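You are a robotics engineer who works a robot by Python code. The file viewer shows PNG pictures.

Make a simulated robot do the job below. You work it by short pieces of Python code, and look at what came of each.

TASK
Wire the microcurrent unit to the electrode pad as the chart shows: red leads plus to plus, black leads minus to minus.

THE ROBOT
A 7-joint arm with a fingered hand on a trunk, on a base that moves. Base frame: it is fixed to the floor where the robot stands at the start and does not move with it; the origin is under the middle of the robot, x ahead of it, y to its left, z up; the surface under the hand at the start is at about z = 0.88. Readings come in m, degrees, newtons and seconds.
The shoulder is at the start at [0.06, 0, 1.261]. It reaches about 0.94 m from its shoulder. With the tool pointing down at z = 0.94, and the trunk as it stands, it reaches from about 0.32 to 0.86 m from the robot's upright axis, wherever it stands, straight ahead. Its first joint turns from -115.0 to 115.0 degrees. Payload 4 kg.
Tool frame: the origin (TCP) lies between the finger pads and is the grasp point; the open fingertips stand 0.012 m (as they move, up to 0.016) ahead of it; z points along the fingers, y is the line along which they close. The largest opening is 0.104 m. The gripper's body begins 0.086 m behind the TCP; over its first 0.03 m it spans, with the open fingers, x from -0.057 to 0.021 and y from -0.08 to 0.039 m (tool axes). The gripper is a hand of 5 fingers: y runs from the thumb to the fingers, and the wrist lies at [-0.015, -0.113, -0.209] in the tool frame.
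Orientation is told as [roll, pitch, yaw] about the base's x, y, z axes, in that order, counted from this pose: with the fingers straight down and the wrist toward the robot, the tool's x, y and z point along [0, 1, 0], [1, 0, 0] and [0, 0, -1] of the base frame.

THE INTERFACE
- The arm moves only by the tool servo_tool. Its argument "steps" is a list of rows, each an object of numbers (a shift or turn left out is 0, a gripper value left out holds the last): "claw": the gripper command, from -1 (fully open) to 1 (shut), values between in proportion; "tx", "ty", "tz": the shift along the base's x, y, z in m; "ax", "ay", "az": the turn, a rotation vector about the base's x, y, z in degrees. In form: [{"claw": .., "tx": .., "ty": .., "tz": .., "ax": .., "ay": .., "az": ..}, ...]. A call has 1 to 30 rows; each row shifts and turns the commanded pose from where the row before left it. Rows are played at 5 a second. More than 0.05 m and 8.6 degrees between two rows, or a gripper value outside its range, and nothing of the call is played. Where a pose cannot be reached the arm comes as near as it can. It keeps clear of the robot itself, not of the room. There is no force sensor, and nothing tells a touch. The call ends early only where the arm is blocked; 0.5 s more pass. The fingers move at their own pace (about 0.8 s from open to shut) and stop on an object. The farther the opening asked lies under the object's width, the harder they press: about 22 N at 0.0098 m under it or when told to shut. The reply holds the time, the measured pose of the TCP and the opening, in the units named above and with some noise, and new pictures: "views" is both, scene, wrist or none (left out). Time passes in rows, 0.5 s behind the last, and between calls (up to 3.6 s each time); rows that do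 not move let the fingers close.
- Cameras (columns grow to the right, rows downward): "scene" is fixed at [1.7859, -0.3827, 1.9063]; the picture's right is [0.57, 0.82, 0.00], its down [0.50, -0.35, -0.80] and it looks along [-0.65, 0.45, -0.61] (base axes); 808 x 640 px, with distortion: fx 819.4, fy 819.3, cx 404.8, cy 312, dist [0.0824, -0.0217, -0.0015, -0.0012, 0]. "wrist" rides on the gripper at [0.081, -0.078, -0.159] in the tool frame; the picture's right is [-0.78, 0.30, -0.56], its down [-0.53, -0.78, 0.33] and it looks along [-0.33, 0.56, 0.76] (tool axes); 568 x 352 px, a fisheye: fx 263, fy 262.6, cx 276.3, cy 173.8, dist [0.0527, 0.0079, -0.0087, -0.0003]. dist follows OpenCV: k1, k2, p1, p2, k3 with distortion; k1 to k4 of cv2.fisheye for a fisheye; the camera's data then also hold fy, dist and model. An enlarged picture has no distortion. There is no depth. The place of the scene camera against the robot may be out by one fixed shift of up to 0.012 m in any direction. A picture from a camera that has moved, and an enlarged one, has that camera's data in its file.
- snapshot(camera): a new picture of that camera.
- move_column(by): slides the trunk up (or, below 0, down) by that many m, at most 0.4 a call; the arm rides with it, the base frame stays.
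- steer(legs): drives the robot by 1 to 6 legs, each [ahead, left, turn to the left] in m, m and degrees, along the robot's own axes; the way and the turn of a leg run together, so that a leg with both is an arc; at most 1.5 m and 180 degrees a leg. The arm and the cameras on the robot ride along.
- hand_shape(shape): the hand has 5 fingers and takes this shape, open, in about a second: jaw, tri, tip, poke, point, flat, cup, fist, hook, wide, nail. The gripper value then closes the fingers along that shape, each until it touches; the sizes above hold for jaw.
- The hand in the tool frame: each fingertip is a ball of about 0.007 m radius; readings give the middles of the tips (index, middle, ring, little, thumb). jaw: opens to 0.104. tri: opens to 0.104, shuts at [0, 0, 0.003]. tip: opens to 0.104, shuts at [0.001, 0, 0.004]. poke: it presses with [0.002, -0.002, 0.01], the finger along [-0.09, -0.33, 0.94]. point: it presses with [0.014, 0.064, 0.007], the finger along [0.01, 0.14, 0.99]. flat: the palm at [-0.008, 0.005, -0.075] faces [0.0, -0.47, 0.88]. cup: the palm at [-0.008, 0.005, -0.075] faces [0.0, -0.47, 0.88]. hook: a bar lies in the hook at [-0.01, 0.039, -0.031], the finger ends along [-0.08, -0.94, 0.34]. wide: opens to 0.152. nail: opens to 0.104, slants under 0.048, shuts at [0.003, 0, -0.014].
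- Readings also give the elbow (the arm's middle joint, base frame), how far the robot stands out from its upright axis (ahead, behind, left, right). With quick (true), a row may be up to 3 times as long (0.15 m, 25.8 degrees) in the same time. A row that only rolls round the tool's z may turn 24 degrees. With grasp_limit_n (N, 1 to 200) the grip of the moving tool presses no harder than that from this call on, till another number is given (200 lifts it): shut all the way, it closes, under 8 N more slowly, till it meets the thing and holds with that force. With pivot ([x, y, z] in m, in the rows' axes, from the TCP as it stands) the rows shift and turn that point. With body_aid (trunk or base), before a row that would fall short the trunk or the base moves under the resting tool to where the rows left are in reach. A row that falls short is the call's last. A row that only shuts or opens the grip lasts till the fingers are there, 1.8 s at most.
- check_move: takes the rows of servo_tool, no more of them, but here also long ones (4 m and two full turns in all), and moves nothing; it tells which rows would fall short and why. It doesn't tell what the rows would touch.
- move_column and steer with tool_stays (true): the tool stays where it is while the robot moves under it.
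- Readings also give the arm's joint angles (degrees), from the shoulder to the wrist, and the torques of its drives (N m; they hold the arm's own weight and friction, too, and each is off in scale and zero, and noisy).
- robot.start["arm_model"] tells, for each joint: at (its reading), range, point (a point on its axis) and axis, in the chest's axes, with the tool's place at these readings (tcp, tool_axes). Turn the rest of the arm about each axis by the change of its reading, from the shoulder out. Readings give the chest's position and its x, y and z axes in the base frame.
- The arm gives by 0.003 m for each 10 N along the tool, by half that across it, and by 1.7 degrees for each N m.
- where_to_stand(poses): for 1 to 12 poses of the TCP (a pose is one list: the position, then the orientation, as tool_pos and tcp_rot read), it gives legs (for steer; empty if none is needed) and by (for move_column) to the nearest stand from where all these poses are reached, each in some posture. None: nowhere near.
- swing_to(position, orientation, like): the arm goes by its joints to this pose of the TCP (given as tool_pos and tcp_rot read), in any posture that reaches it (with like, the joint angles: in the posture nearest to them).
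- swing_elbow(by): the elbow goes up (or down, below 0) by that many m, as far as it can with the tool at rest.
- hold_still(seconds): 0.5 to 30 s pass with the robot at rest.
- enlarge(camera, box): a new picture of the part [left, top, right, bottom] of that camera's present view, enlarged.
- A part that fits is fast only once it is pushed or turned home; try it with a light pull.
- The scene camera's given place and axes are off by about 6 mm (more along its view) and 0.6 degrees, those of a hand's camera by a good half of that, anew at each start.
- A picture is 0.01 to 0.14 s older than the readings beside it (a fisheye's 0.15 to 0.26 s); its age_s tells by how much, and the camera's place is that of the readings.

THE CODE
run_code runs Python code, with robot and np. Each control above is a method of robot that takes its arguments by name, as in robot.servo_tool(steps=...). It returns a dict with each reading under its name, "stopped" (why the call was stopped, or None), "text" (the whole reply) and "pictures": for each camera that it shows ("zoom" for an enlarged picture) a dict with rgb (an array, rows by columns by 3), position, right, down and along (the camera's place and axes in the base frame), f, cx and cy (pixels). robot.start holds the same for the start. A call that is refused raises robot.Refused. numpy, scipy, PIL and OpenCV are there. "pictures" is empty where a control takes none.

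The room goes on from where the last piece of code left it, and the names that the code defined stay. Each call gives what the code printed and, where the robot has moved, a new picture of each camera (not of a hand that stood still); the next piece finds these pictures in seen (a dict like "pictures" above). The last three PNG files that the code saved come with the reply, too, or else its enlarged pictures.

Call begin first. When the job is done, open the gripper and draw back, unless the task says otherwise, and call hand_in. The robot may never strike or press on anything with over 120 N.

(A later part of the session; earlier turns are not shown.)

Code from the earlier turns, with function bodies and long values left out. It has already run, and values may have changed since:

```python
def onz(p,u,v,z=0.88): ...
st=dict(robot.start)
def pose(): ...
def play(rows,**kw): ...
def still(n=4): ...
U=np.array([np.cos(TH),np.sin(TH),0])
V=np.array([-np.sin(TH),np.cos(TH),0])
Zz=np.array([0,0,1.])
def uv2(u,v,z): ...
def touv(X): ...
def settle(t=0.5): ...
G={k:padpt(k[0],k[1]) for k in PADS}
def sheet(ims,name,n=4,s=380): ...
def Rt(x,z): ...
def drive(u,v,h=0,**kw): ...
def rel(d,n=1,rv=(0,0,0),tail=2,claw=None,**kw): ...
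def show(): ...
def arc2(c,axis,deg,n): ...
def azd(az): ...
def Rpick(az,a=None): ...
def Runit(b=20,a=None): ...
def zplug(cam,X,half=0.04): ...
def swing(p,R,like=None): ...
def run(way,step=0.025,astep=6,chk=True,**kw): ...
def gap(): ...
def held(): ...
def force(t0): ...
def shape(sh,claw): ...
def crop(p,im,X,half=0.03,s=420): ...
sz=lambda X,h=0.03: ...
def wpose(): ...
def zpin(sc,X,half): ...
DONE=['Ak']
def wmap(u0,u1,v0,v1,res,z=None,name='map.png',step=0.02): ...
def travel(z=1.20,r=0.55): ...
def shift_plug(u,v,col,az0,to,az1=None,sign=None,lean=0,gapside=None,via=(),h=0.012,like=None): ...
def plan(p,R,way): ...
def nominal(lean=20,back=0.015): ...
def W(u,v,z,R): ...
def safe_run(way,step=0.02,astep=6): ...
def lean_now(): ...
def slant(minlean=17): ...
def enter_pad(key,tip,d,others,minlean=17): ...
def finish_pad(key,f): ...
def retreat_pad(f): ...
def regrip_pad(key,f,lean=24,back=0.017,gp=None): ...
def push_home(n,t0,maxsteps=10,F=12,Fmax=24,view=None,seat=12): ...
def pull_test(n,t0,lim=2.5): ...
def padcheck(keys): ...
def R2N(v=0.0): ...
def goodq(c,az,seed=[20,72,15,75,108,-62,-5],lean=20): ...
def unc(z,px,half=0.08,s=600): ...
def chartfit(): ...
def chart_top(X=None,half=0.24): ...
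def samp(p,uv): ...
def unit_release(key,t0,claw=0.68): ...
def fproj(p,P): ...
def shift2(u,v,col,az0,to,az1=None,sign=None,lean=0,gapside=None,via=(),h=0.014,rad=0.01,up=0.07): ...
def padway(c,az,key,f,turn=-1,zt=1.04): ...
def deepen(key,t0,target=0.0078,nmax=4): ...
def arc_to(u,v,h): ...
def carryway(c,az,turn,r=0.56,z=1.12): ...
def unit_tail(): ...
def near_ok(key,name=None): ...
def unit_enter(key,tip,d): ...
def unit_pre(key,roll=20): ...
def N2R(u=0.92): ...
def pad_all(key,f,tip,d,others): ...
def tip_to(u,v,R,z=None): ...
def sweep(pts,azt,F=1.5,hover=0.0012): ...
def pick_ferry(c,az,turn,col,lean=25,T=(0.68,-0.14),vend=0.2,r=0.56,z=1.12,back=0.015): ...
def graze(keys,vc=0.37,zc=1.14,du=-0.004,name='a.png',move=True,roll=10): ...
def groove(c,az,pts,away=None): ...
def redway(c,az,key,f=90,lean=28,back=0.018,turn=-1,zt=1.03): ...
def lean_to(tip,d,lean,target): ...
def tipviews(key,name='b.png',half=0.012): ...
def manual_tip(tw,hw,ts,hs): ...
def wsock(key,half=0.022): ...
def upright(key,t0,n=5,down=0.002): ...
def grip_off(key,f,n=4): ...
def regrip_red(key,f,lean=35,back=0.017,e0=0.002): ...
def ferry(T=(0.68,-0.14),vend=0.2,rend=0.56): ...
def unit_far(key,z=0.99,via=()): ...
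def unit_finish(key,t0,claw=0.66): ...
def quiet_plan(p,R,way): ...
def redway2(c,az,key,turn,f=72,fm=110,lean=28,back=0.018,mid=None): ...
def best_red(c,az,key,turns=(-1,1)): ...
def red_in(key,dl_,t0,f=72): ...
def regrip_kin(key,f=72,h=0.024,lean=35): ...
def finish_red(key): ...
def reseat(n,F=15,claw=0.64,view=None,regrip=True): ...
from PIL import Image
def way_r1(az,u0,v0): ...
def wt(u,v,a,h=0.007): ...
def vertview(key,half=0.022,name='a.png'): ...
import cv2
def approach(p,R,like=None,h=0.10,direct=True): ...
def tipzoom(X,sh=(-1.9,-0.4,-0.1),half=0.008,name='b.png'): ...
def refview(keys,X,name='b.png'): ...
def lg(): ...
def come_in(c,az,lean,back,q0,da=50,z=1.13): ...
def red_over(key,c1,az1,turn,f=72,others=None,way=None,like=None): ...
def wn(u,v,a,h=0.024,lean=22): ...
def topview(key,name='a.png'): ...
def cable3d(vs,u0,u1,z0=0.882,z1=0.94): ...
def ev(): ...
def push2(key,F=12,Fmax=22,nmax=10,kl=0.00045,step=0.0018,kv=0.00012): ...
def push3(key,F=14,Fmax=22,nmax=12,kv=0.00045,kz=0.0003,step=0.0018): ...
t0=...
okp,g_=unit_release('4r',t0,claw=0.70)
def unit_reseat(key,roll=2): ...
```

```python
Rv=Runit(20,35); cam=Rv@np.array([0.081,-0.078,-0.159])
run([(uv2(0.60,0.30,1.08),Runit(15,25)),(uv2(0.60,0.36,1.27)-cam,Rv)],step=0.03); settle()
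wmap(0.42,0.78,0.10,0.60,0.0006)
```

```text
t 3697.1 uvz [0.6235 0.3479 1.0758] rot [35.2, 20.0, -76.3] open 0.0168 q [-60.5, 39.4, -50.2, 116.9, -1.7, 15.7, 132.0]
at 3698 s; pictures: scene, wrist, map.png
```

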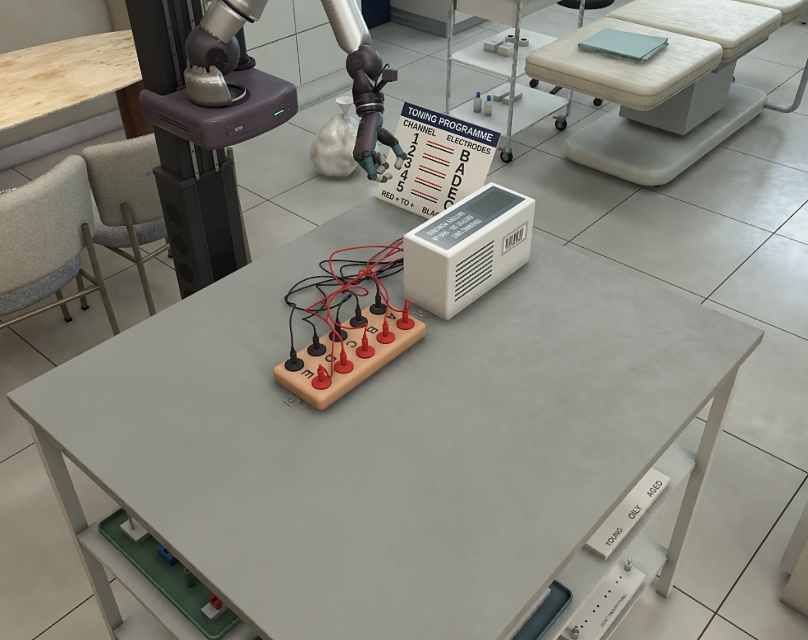

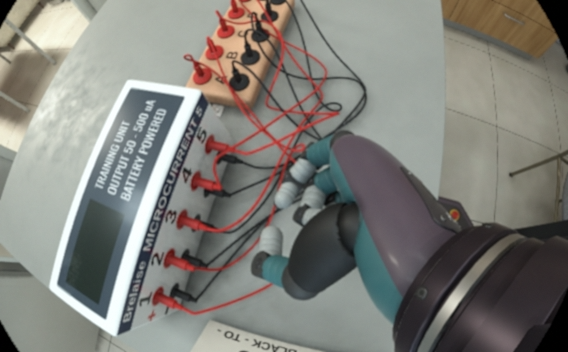

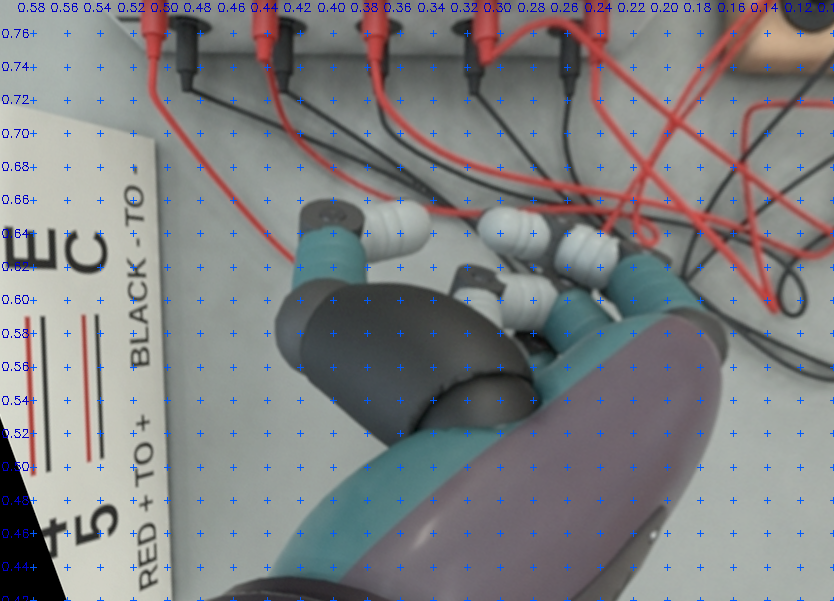

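```python
run([(uv2(0.60,0.25,1.17),Rpick(40,15)),(uv2(0.66,0.14,1.15),Rpick(90,0))],step=0.04); settle()
wmap(0.42,0.78,0.10,0.60,0.0006); print(chart_top())
z=zplug('scene',uv2(0.58,0.40,0.92),0.22); Image.fromarray(z['rgb']).save('a.png')
```

```text
t 3702.7 uvz [0.6608 0.1392 1.1503] rot [0.1, 0.1, 13.2] open 0.0168 q [42.6, 26.7, 27.7, 101.9, 1.2, 19.0, -21.8]
[array([0.4126, 0.6143]), array([0.6891, 0.6257])]
at 3703 s; pictures: scene, wrist, map.png, a.png
```

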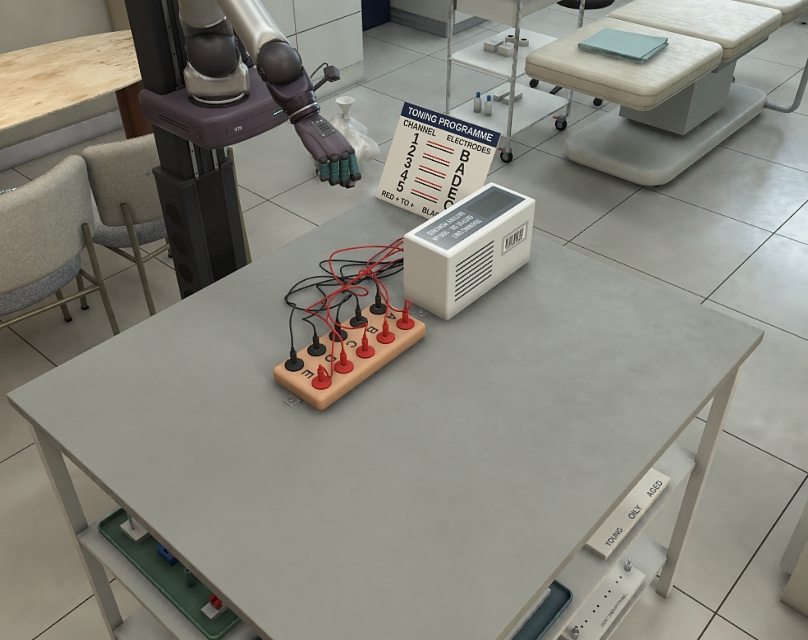

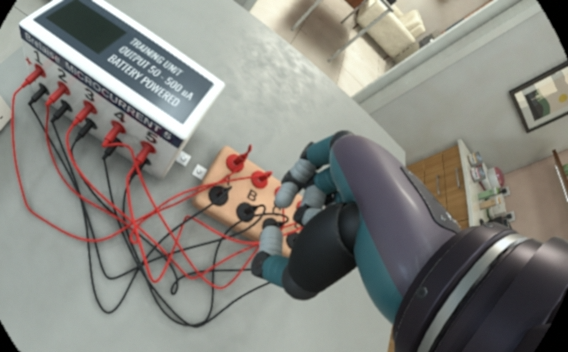

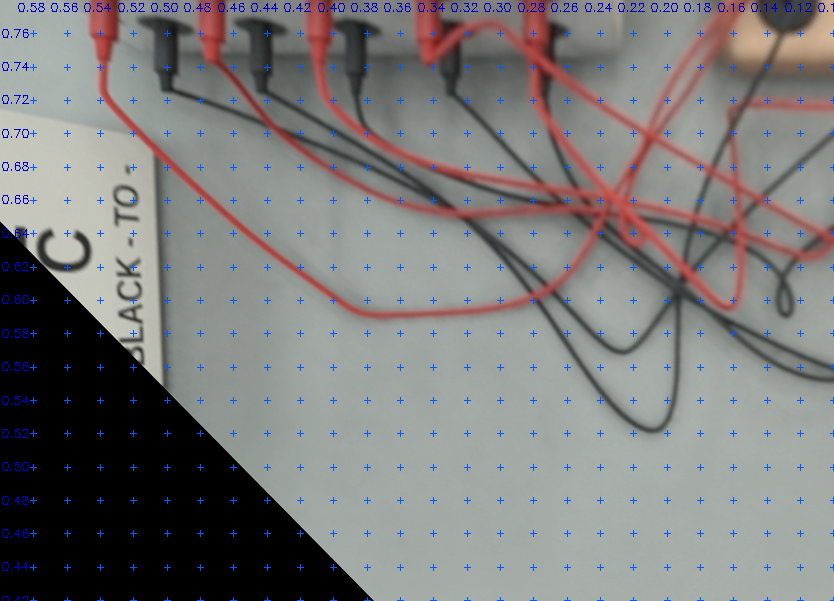

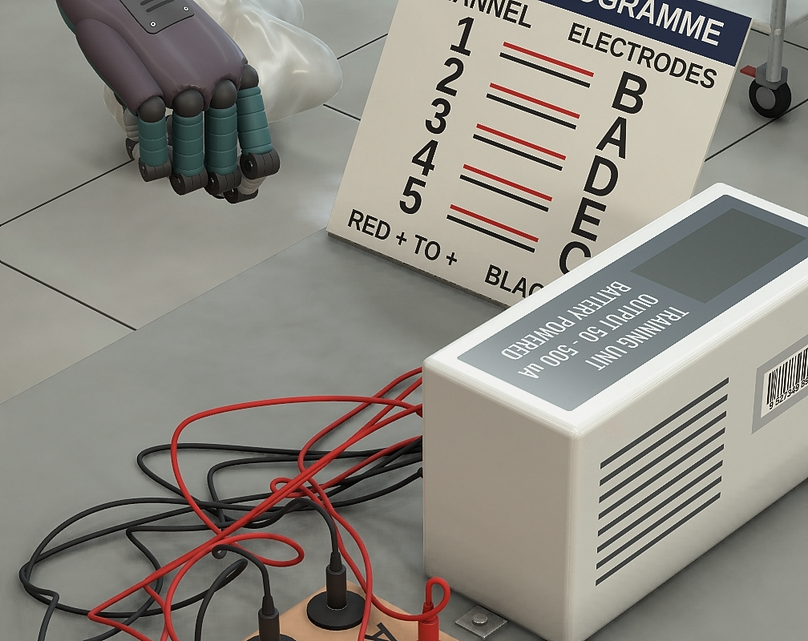

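```python
travel(z=1.25,r=0.5); drive(0.06,0.33,0)
def Rchart(faz,tilt=29.2):
    F=azd(faz); z=np.sin(np.radians(tilt))*F-np.cos(np.radians(tilt))*Zz; x=azd(faz-90)
    return np.stack([x,np.cross(z,x),z],1)
print(np.abs(Rchart(180)-Rt([0,1,0],[-0.487,0,-0.873])).max())
faz=-87.6; Rc=Rchart(faz); top=uv2(0.551,0.620,1.094)+0.002*Rc[:,1]; pc=top+0.015*Rc[:,2]
R17=Rchart(faz,16.2)
wayc=[(pc,Rc),(uv2(0.553,0.57,1.12),R17),(uv2(0.50,0.56,1.125),R17),(uv2(0.495,0.55,1.125),Rchart(-135,16.2)),(uv2(0.495,0.54,1.125),Rchart(180,16.2)),(uv2(0.51,0.406,1.12),Rchart(180,16.2)),(uv2(0.62,0.406,1.08),Rchart(180))]
like=plan(pc-0.09*Rc[:,2],Rc,wayc)
shape('tri',0.2); swing(pc-0.10*Rc[:,2],Rc,like=like); run([(pc-0.04*Rc[:,2],Rc)],step=0.02)
z=zplug('scene',top,0.09); Image.fromarray(z['rgb']).save('a.png'); print(st['fingertips'],st['opening'])
```

```text
t 3707.6 uvz [0.5822 0.2771 1.2498] rot [-0.1, -0.1, 13.7] open 0.0168 q [16.6, 0.2, 14.1, 113.1, 3.1, 29.7, -4.7]
base [0.064 0.326 0.3  ] out [0.556, 0.276, 0.276, 0.276]
0.0006886320877207419
plan 24 [-28.  41.  16.  70.  -4.  66. -51.] [-15.  39. -12.  87.   9.  47.   1.] 32 0.0 1.5
plan 8 [ -68.   54.  -61.   70. -126.  -79.   98.] [ -48.   62.  -71.   87. -115.  -68.  149.] 12 0.0 1.41
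t 3714.4 uvz [0.5497 0.6635 1.1672] rot [0.3, 29.3, 106.0] open 0.0423 q [-27.3, 40.6, 17.2, 69.0, -5.3, 67.1, -50.4]
t 3715.9 uvz [0.5507 0.6345 1.1154] rot [-0.3, 29.1, 106.0] open 0.0423 q [-24.1, 41.4, 17.0, 77.0, -5.4, 58.3, -53.1]
[[0.0079, 0.0275, 0.0045], [-0.0092, 0.0283, 0.0032], [-0.025, -0.0068, -0.0559], [-0.0352, -0.0081, -0.0611], [0.0007, -0.0292, 0.003]] 0.0423
at 3716 s; pictures: scene, wrist, a.png
```

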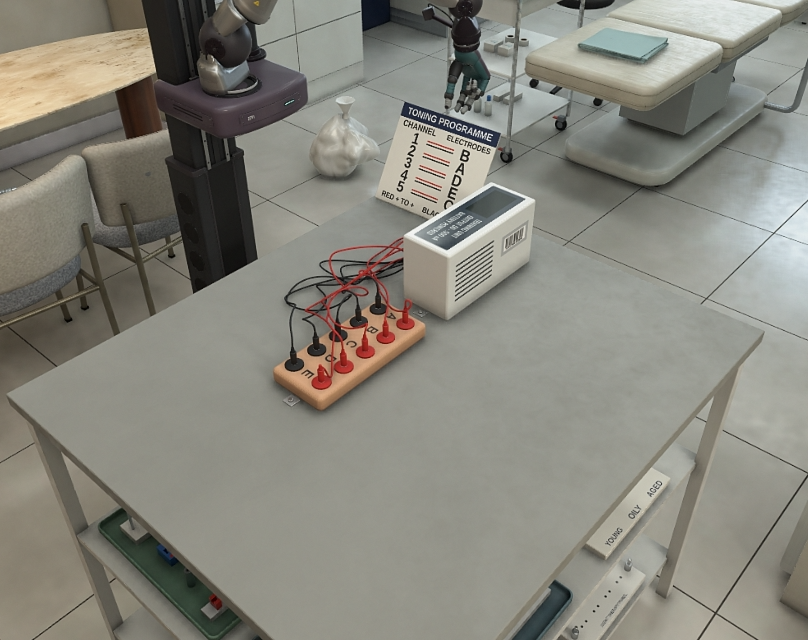

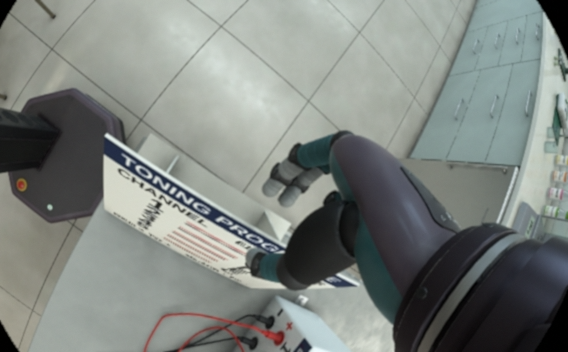

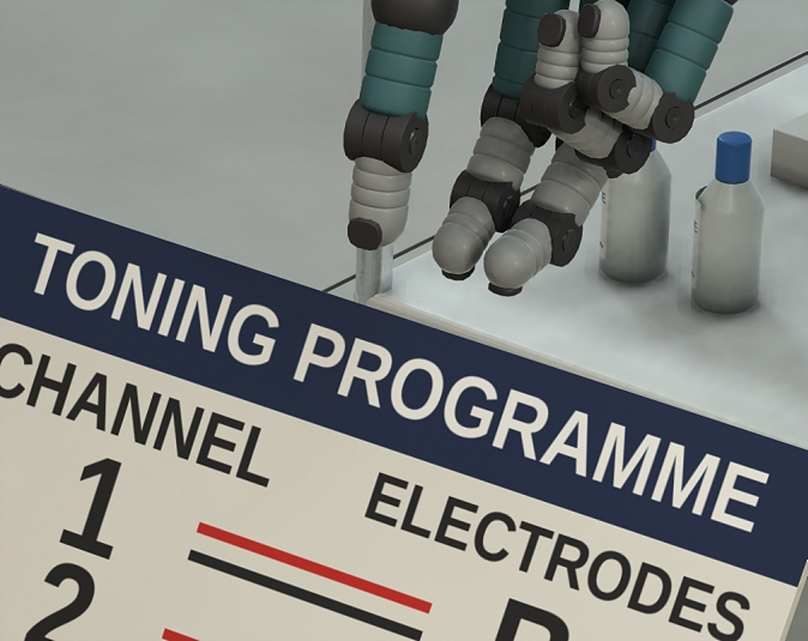

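```python
run([(pc+0.002*Rc[:,2],Rc)],step=0.01); ims=[sz(top,0.05)]; tA=np.array(st['joint torques'])
play([{'claw':1.0},{},{}],grasp_limit_n=8); print(st['fingertips'],st['opening'],touv(force(tA)).round(1))
play([{'claw':1.0},{},{}],grasp_limit_n=18); print(st['fingertips'],st['opening'],touv(force(tA)).round(1))
ims.append(sz(top,0.05)); z=zpin(wpose(),top,0.06); ims.append(crop(z,z['rgb'],top,0.05,300)); sheet(ims,'a.png',n=3,s=400)
```

```text
t 3717.6 uvz [0.5516 0.6131 1.0774] rot [0.0, 29.1, 105.5] open 0.0423 q [-22.1, 43.0, 16.6, 81.3, -5.7, 52.7, -54.7]
[[0.0094, 0.007, 0.0041], [-0.0095, 0.0068, 0.0038], [-0.0249, -0.007, -0.0619], [-0.0363, -0.0078, -0.067], [-0.0006, -0.0073, 0.003]] 0.0001 [-0.3  0.2 -0.3]
[[0.0086, 0.0061, 0.0041], [-0.008, 0.0061, 0.0041], [-0.0256, -0.0049, -0.0654], [-0.0369, -0.0064, -0.0693], [-0.0003, -0.0061, 0.0034]] 0.0001 [ 0.6  0.4 -1.6]
at 3721 s; pictures: scene, wrist, a.png
```

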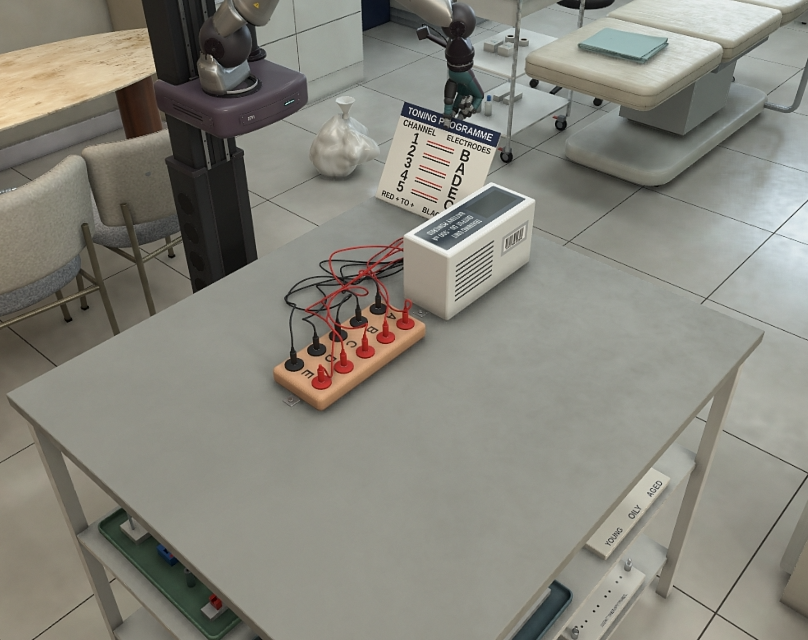

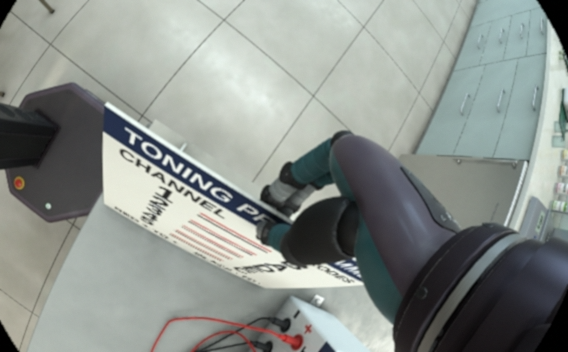

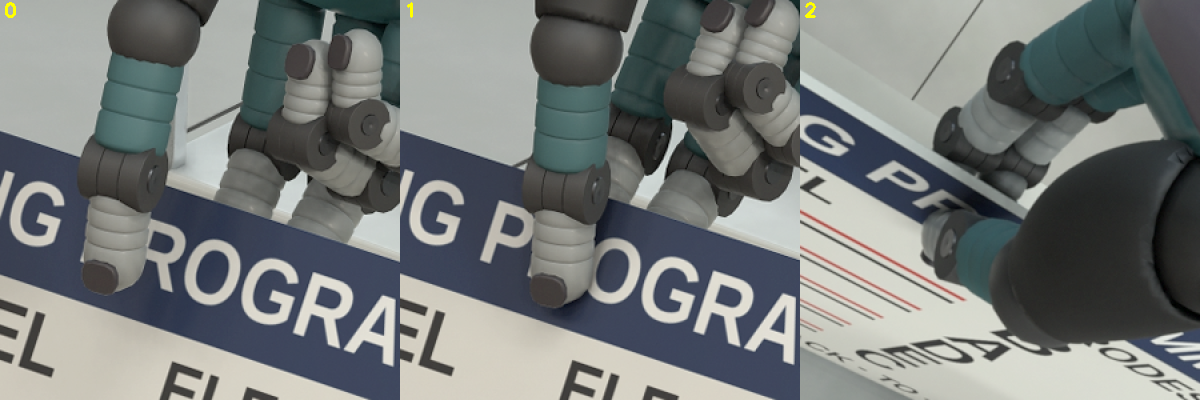

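```python
edge=uv2(0.556,0.502,0.881); tA=np.array(st['joint torques'])
play(arc2(edge,azd(2.4),13,8)+[{},{}]); print(touv(pose()[0]).round(4),touv(force(tA)).round(1),st['opening'])
ims=[crop(*(lambda z:(z,z['rgb']))(zplug('scene',uv2(0.55,0.54,0.98),0.22)),uv2(0.55,0.54,0.98),0.2,500)]
rel(0.022*Zz,6,tail=4); print(touv(pose()[0]).round(4),touv(force(tA)).round(1),st['fingertips'])
ims.append(crop(*(lambda z:(z,z['rgb']))(zplug('scene',uv2(0.55,0.54,0.98),0.22)),uv2(0.55,0.54,0.98),0.2,500)); sheet(ims,'a.png',n=2,s=500)
```

```text
[0.5539 0.5659 1.0975] [-0.7 -1.9  3.8] 0.0001
[0.5525 0.5655 1.1198] [-0.8 -1.9  3.1] [[0.0086, 0.0061, 0.0041], [-0.008, 0.0061, 0.0035], [-0.0252, -0.0041, -0.0658], [-0.0369, -0.0064, -0.0693], [-0.0003, -0.0061, 0.0034]]
at 3725 s; pictures: scene, wrist, a.png
```

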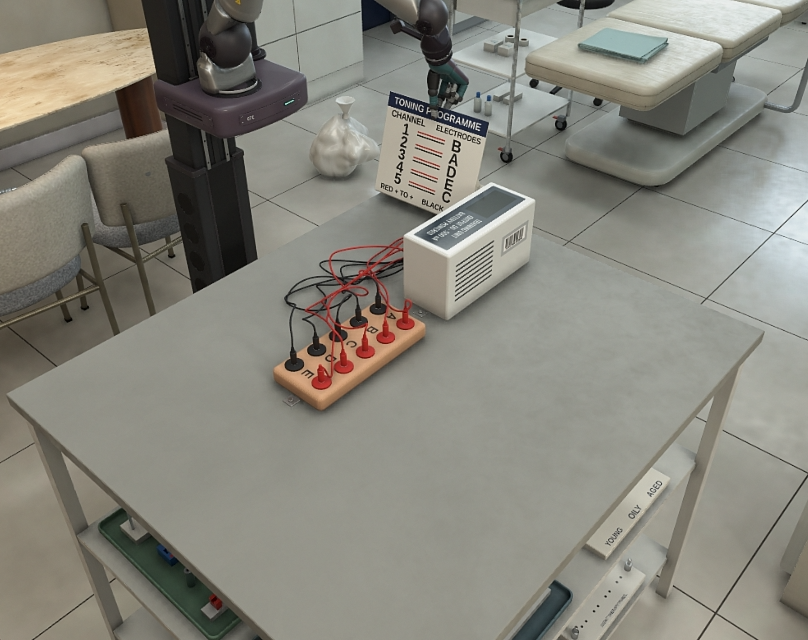

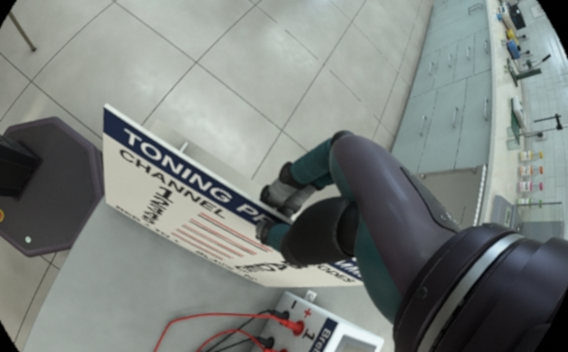

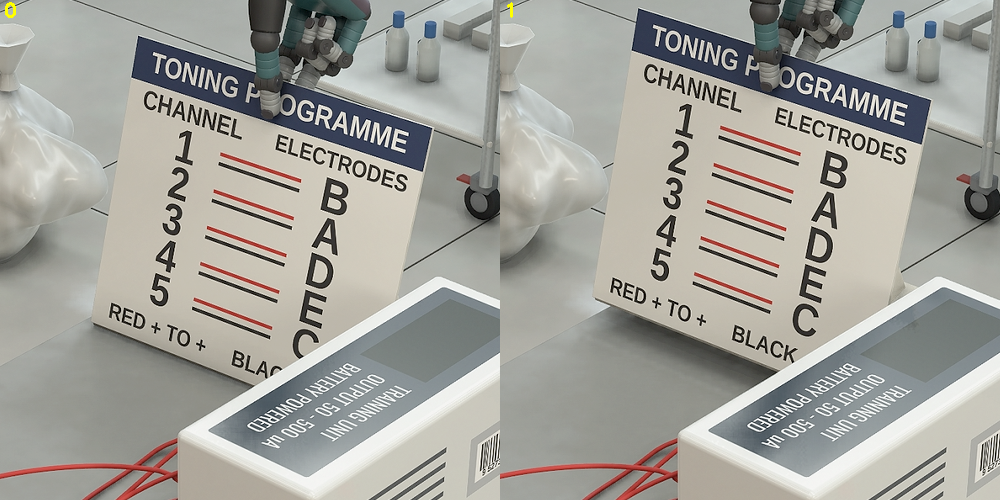

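```python
rel(-0.055*U-0.01*V,8,tail=3)
rel(np.zeros(3),14,rv=(0,0,-46.2),tail=3); print(touv(pose()[0]).round(4),st['fingertips'][4])
Image.fromarray(robot.snapshot(camera='scene')['pictures']['scene']['rgb']).save('a.png')
rel(-0.015*V,14,rv=(0,0,-46.2),tail=4); show(); print(st['fingertips'])
```

```text
[0.4976 0.5551 1.1223] [-0.0003, -0.0061, 0.0034]
t 3734.9 uvz [0.4987 0.5409 1.1207] rot [-0.1, 16.4, 13.4] open 0.0001 q [-43.3, 19.2, -14.2, 111.6, -10.9, 32.3, 39.1]
[[0.0086, 0.0061, 0.0041], [-0.008, 0.0061, 0.0035], [-0.0252, -0.0041, -0.0658], [-0.0369, -0.0064, -0.0693], [-0.0003, -0.0061, 0.0034]]
at 3735 s; pictures: scene, wrist, a.png
```

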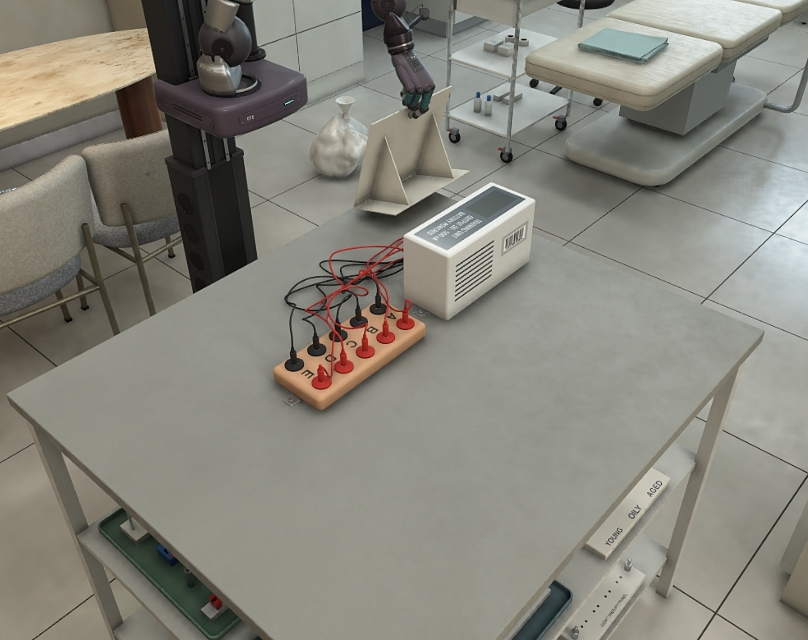

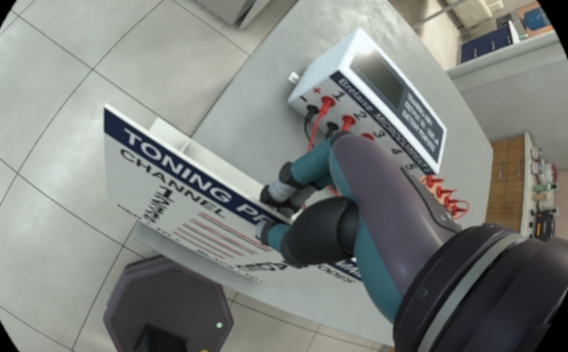

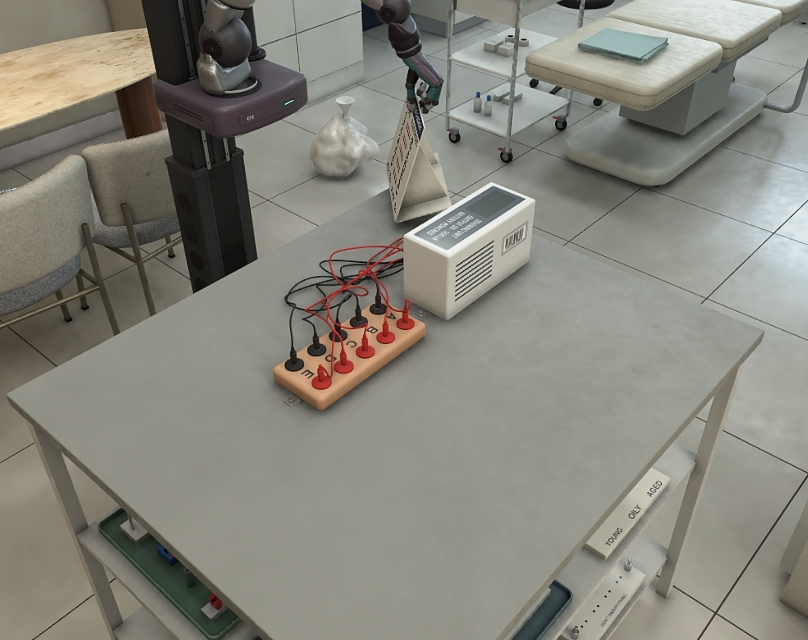

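```python
q=touv(pose()[0]); rel((0.507-q[0])*U+(0.412-q[1])*V,16,tail=5)
tA=np.array(st['joint torques']); rel(-0.016*Zz,4,tail=2)
for i in range(6):
    rel(-0.0015*Zz,1,tail=1); f=touv(force(tA)); print(st['tool_pos'][2],f.round(1))
    if f[2]>1.5: break
z=zplug('scene',uv2(0.52,0.41,0.97),0.22); Image.fromarray(z['rgb']).save('a.png')
```

```text
1.1026 [-0.1  0.1  0.4]
1.101 [ 0.7  0.4 -1.5]
1.0997 [ 0.8  0.5 -1.9]
1.0978 [0.2 0.1 0.2]
1.0981 [ 1.2 -0.5  1.8]
at 3743 s; pictures: scene, wrist, a.png
```

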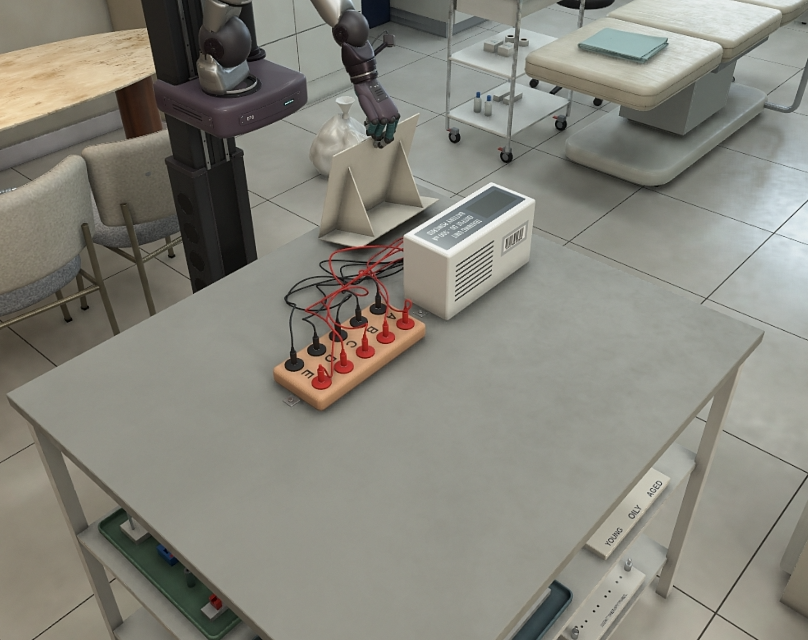

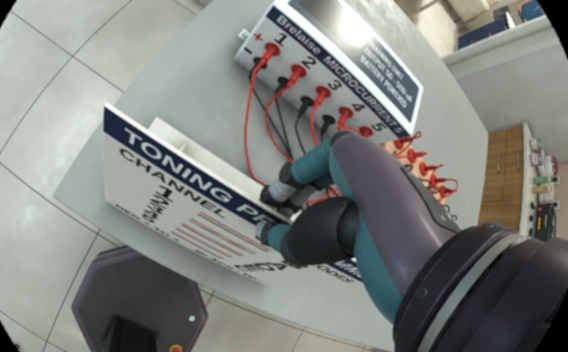

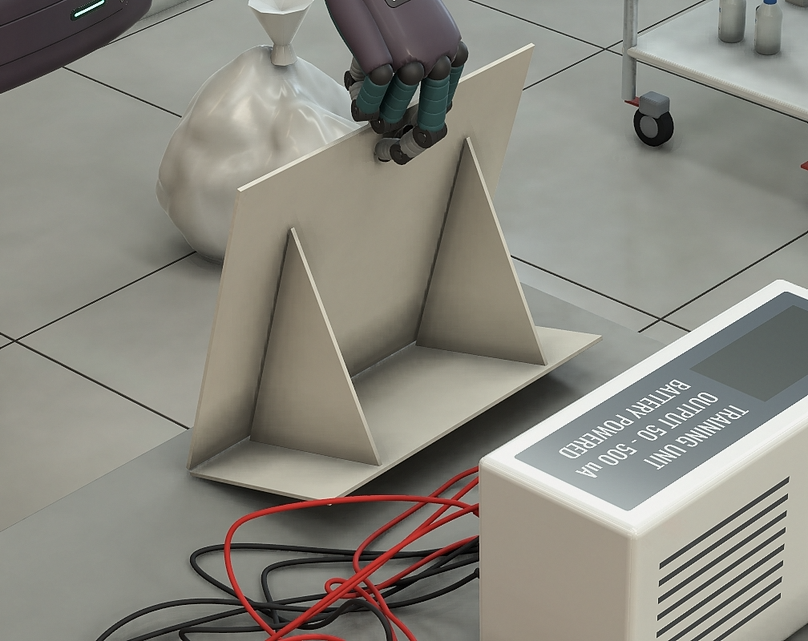

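```python
q=touv(pose()[0]); edge=uv2(q[0]-0.0635,q[1],0.881)
play(arc2(edge,V,13,10)+[{},{}]); print(touv(pose()[0]).round(4),touv(force(tA)).round(1))
z=zplug('scene',uv2(0.52,0.41,0.97),0.22); Image.fromarray(z['rgb']).save('a.png')
print({k:(touv(onz(robot.start['pictures']['scene'],*v_,0.881)).round(3)) for k,v_ in {}.items()})
Image.fromarray(robot.start['pictures']['scene']['rgb']).save('b.png')
```

```text
[0.555  0.4125 1.0785] [ 5.   0.4 -8.2]
{}
at 3746 s; pictures: scene, wrist, a.png, b.png
```

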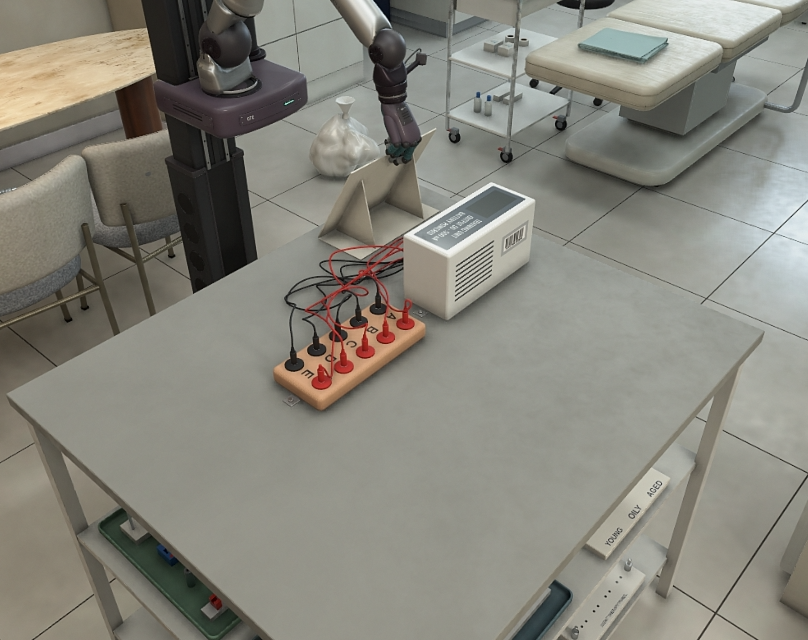

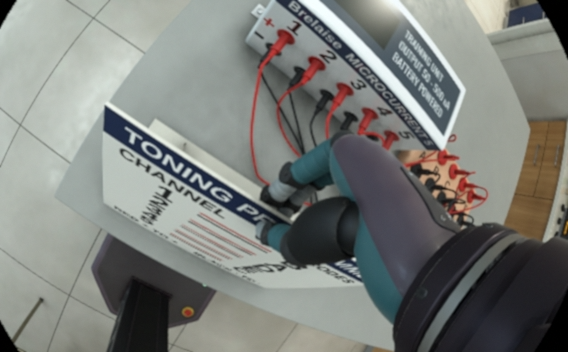

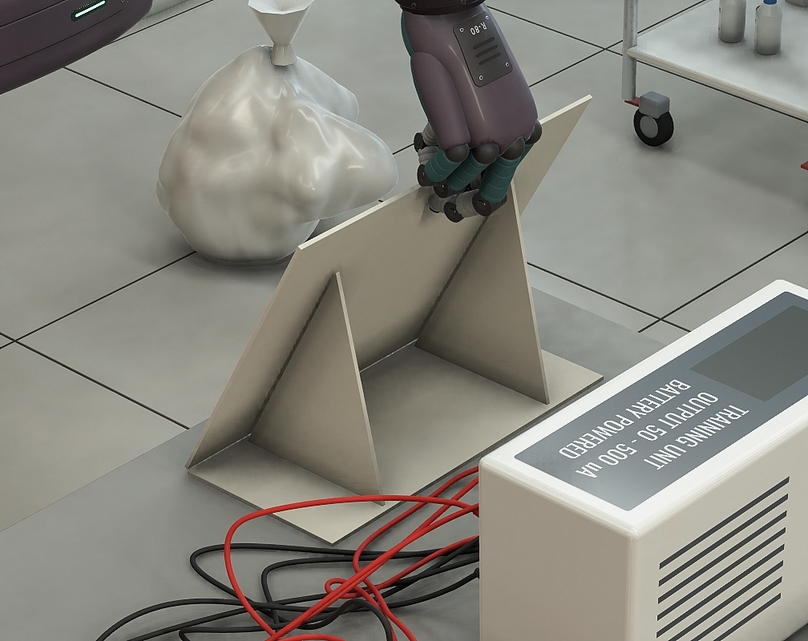

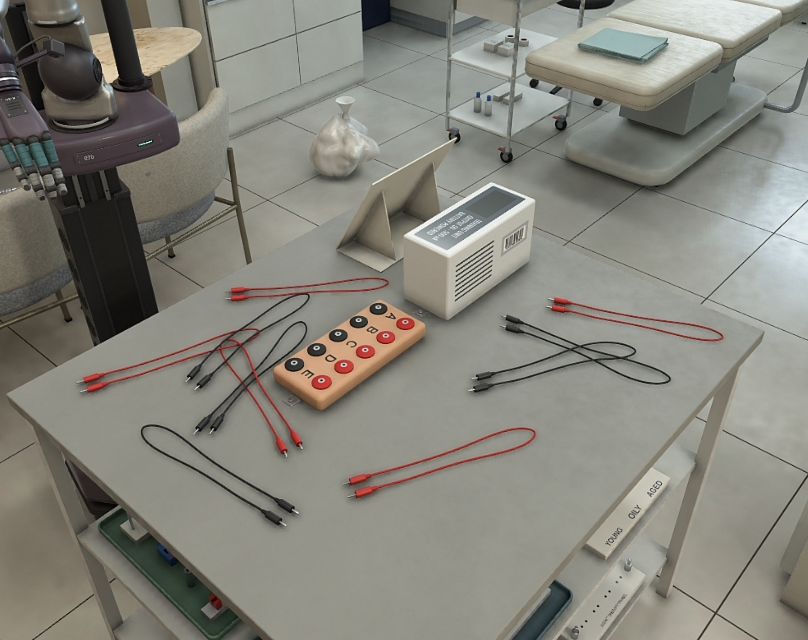

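```python
play([{'claw':0.7},{'claw':0.5},{'claw':0.25},{},{}]); Rn=pose()[1]; rel(-0.06*Rn[:,2],5); rel(0.10*Zz-0.03*U,4)
travel(z=1.25,r=0.45); drive(-0.06,0.33,0)
P0=robot.start['pictures']['scene']; s0=still(2)
def corners(z,pts): return [touv(onz(z,*p_,0.8845))[:2].round(4) for p_ in pts]
Image.fromarray(cv2.resize(P0['rgb'][220:290,320:410],None,fx=9,fy=9,interpolation=cv2.INTER_CUBIC)).save('b.png')
now=robot.snapshot(camera='scene')['pictures']['scene']; Image.fromarray(cv2.resize(now['rgb'][220:290,310:400],None,fx=9,fy=9,interpolation=cv2.INTER_CUBIC)).save('a.png')
```

```text
t 3754.0 uvz [0.5146 0.3295 1.2501] rot [0.1, 0.2, 13.9] open 0.0383 q [2.5, -7.5, -0.7, 120.1, 4.0, 30.5, -6.2]
base [-0.061  0.329 -0.1  ] out [0.514, 0.276, 0.276, 0.276]
at 3757 s; pictures: scene, wrist, b.png, a.png
```

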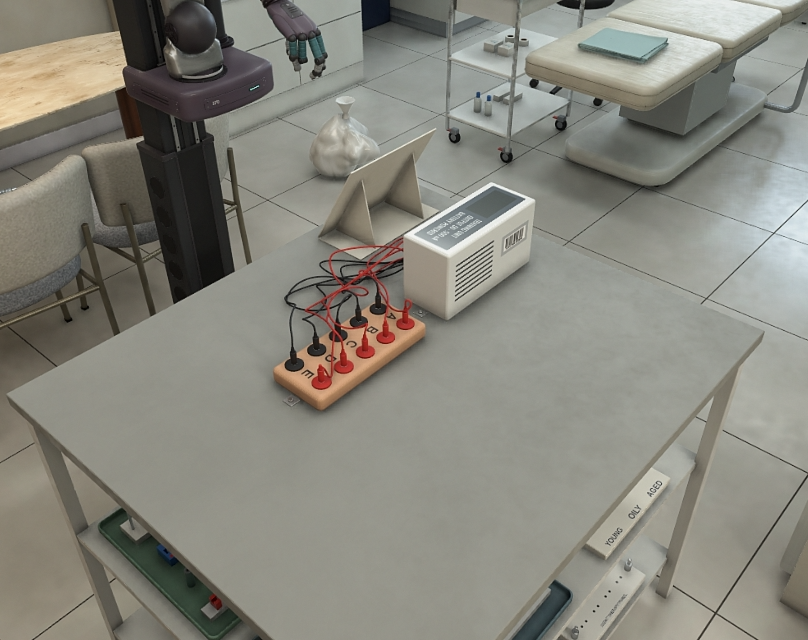

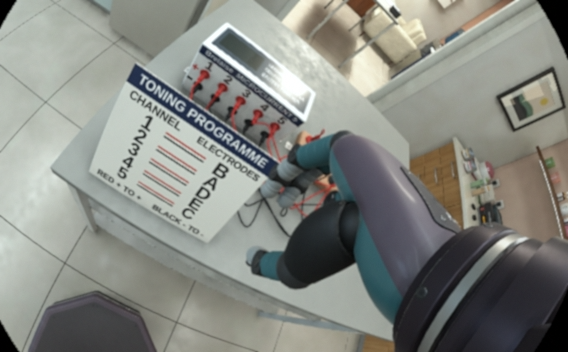

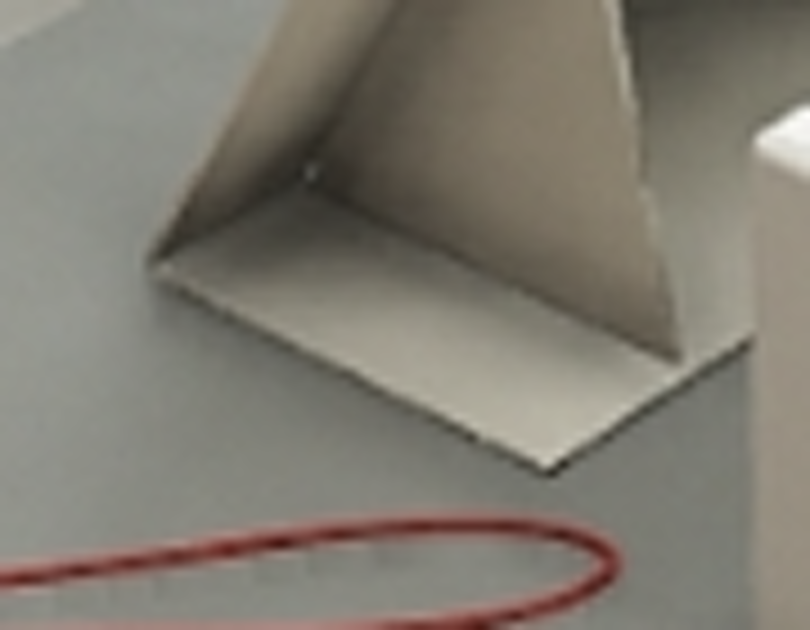

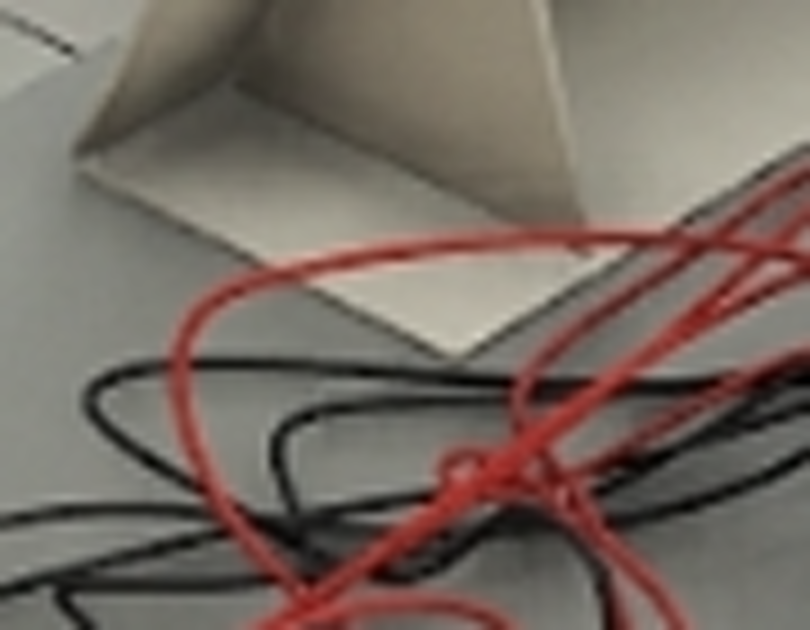

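```python
C0=corners(P0,[(336.2,249.3),(380.4,271.5)]); C1=corners(now,[(317.9,237.8),(360.2,259.2)]); print(C0,C1)
Rq=Rpick(0,35); shape('tip',0.8); play([{'claw':1.0},{},{}],grasp_limit_n=8)
uf=C1[0][0]; vc_=C1[0][1]+0.14-0.008
def pq(u,z=0.912): return tip_to(u,vc_,Rq,z)
u_c=uf+0.577*(0.912-0.884)-0.0085
like=plan(pq(u_c-0.03,1.0),Rq,[(pq(u_c-0.02),Rq),(pq(u_c+0.07),Rq)])
swing(pq(u_c-0.04,1.12),Rq,like=like); run([(pq(u_c-0.03,0.97),Rq),(pq(u_c-0.012),Rq)],step=0.02)
tA=np.array(st['joint torques']); log=[]
for i in range(10):
    rel(0.004*U,1,tail=1); f=touv(force(tA)); log.append(f.round(1).tolist())
    if -f[0]>8: break
print(log); z=zplug('scene',uv2(0.55,0.38,0.93),0.18); Image.fromarray(z['rgb']).save('a.png')
```

```text
[array([0.482 , 0.2832]), array([0.6181, 0.2851])] [array([0.4153, 0.2892]), array([0.5511, 0.2905])]
plan 25 [-41.  43.  -3. 122. 105. -49.  29.] [-28.  62.   1. 100.  97. -50.  26.] 34 0.0 1.41
plan 17 [ -30.   44.    9.  122.  -80.   56. -149.] [ -28.   62.    2.  100.  -84.   51. -154.] 18 0.0 1.41
t 3764.6 uvz [0.3799 0.4204 1.1208] rot [34.9, 0.2, -76.5] open 0.0 q [-22.9, 21.9, 18.0, 124.7, 112.7, -63.3, 10.7]
t 3767.6 uvz [0.4088 0.4224 0.9147] rot [34.9, 0.1, -76.4] open 0.0 q [-27.6, 60.0, 9.3, 113.4, 89.9, -56.8, 40.3]
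[[-0.8, 0.2, 0.9], [-1.3, -0.0, 0.7], [-0.9, -0.1, 0.1], [-0.8, -0.1, -0.1], [-2.0, 0.3, 1.7], [-1.4, 0.3, 1.2], [-1.5, 0.1, 0.8], [-0.5, -0.6, -1.3], [-0.3, -0.7, -1.8], [-2.1, -0.1, 1.1]]
at 3775 s; pictures: scene, wrist, a.png
```

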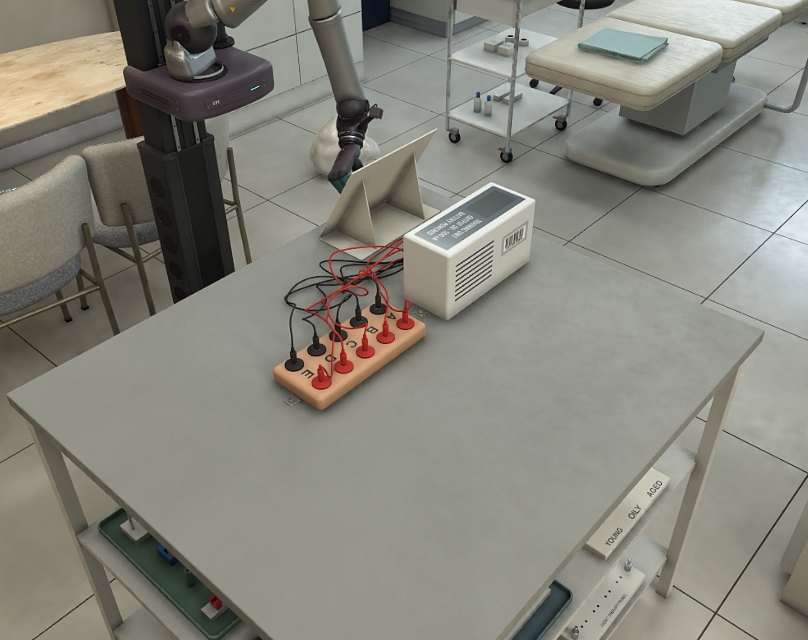

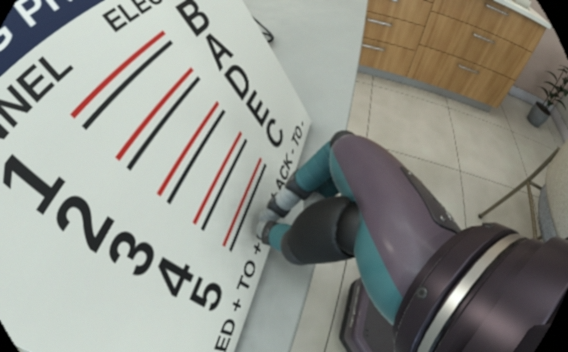

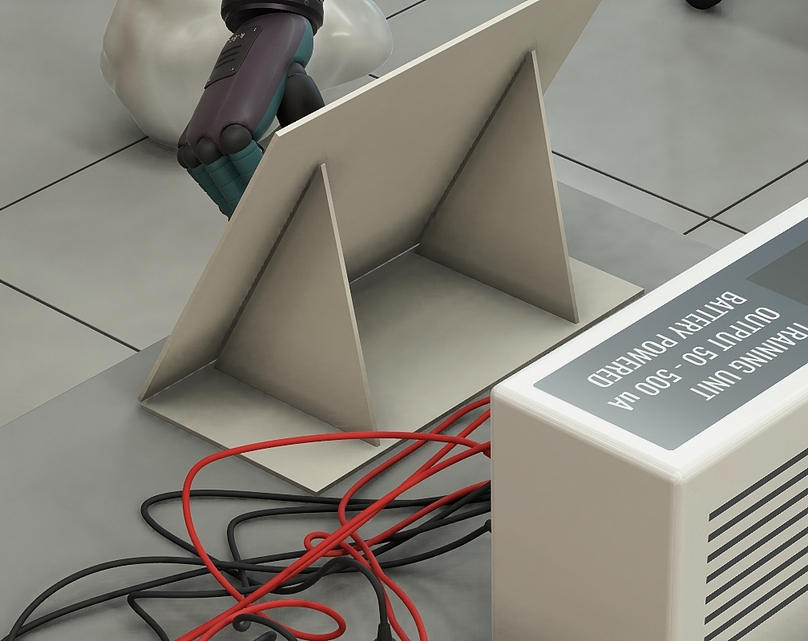

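```python
rel(-0.008*U,2,tail=1); rel(-0.019*V,2,tail=1); tA=np.array(st['joint torques']); log=[]
for i in range(11):
    rel(0.004*U,1,tail=1); f=touv(force(tA)); log.append(f.round(1).tolist())
    if -f[0]>8: break
print(log); z=zplug('scene',uv2(0.58,0.38,0.93),0.18); Image.fromarray(z['rgb']).save('a.png')
now=robot.snapshot(camera='scene')['pictures']['scene']
Image.fromarray(cv2.resize(np.hstack([P0['rgb'][130:290,310:470],now['rgb'][130:290,310:470]]),None,fx=4,fy=4,interpolation=cv2.INTER_CUBIC)).save('b.png')
```

```text
[[-1.3, 0.6, 1.8], [-0.1, -0.1, -0.4], [-1.3, 0.1, 1.5], [-0.3, -0.2, -1.3], [-1.5, 0.2, 1.1], [-2.5, 0.1, 2.5], [-1.9, 0.2, 0.9], [-2.4, -0.1, 2.3], [-2.4, 0.1, 2.0], [-1.6, -0.3, -0.6], [-2.1, -0.0, 0.8]]
at 3783 s; pictures: scene, wrist, a.png, b.png
```

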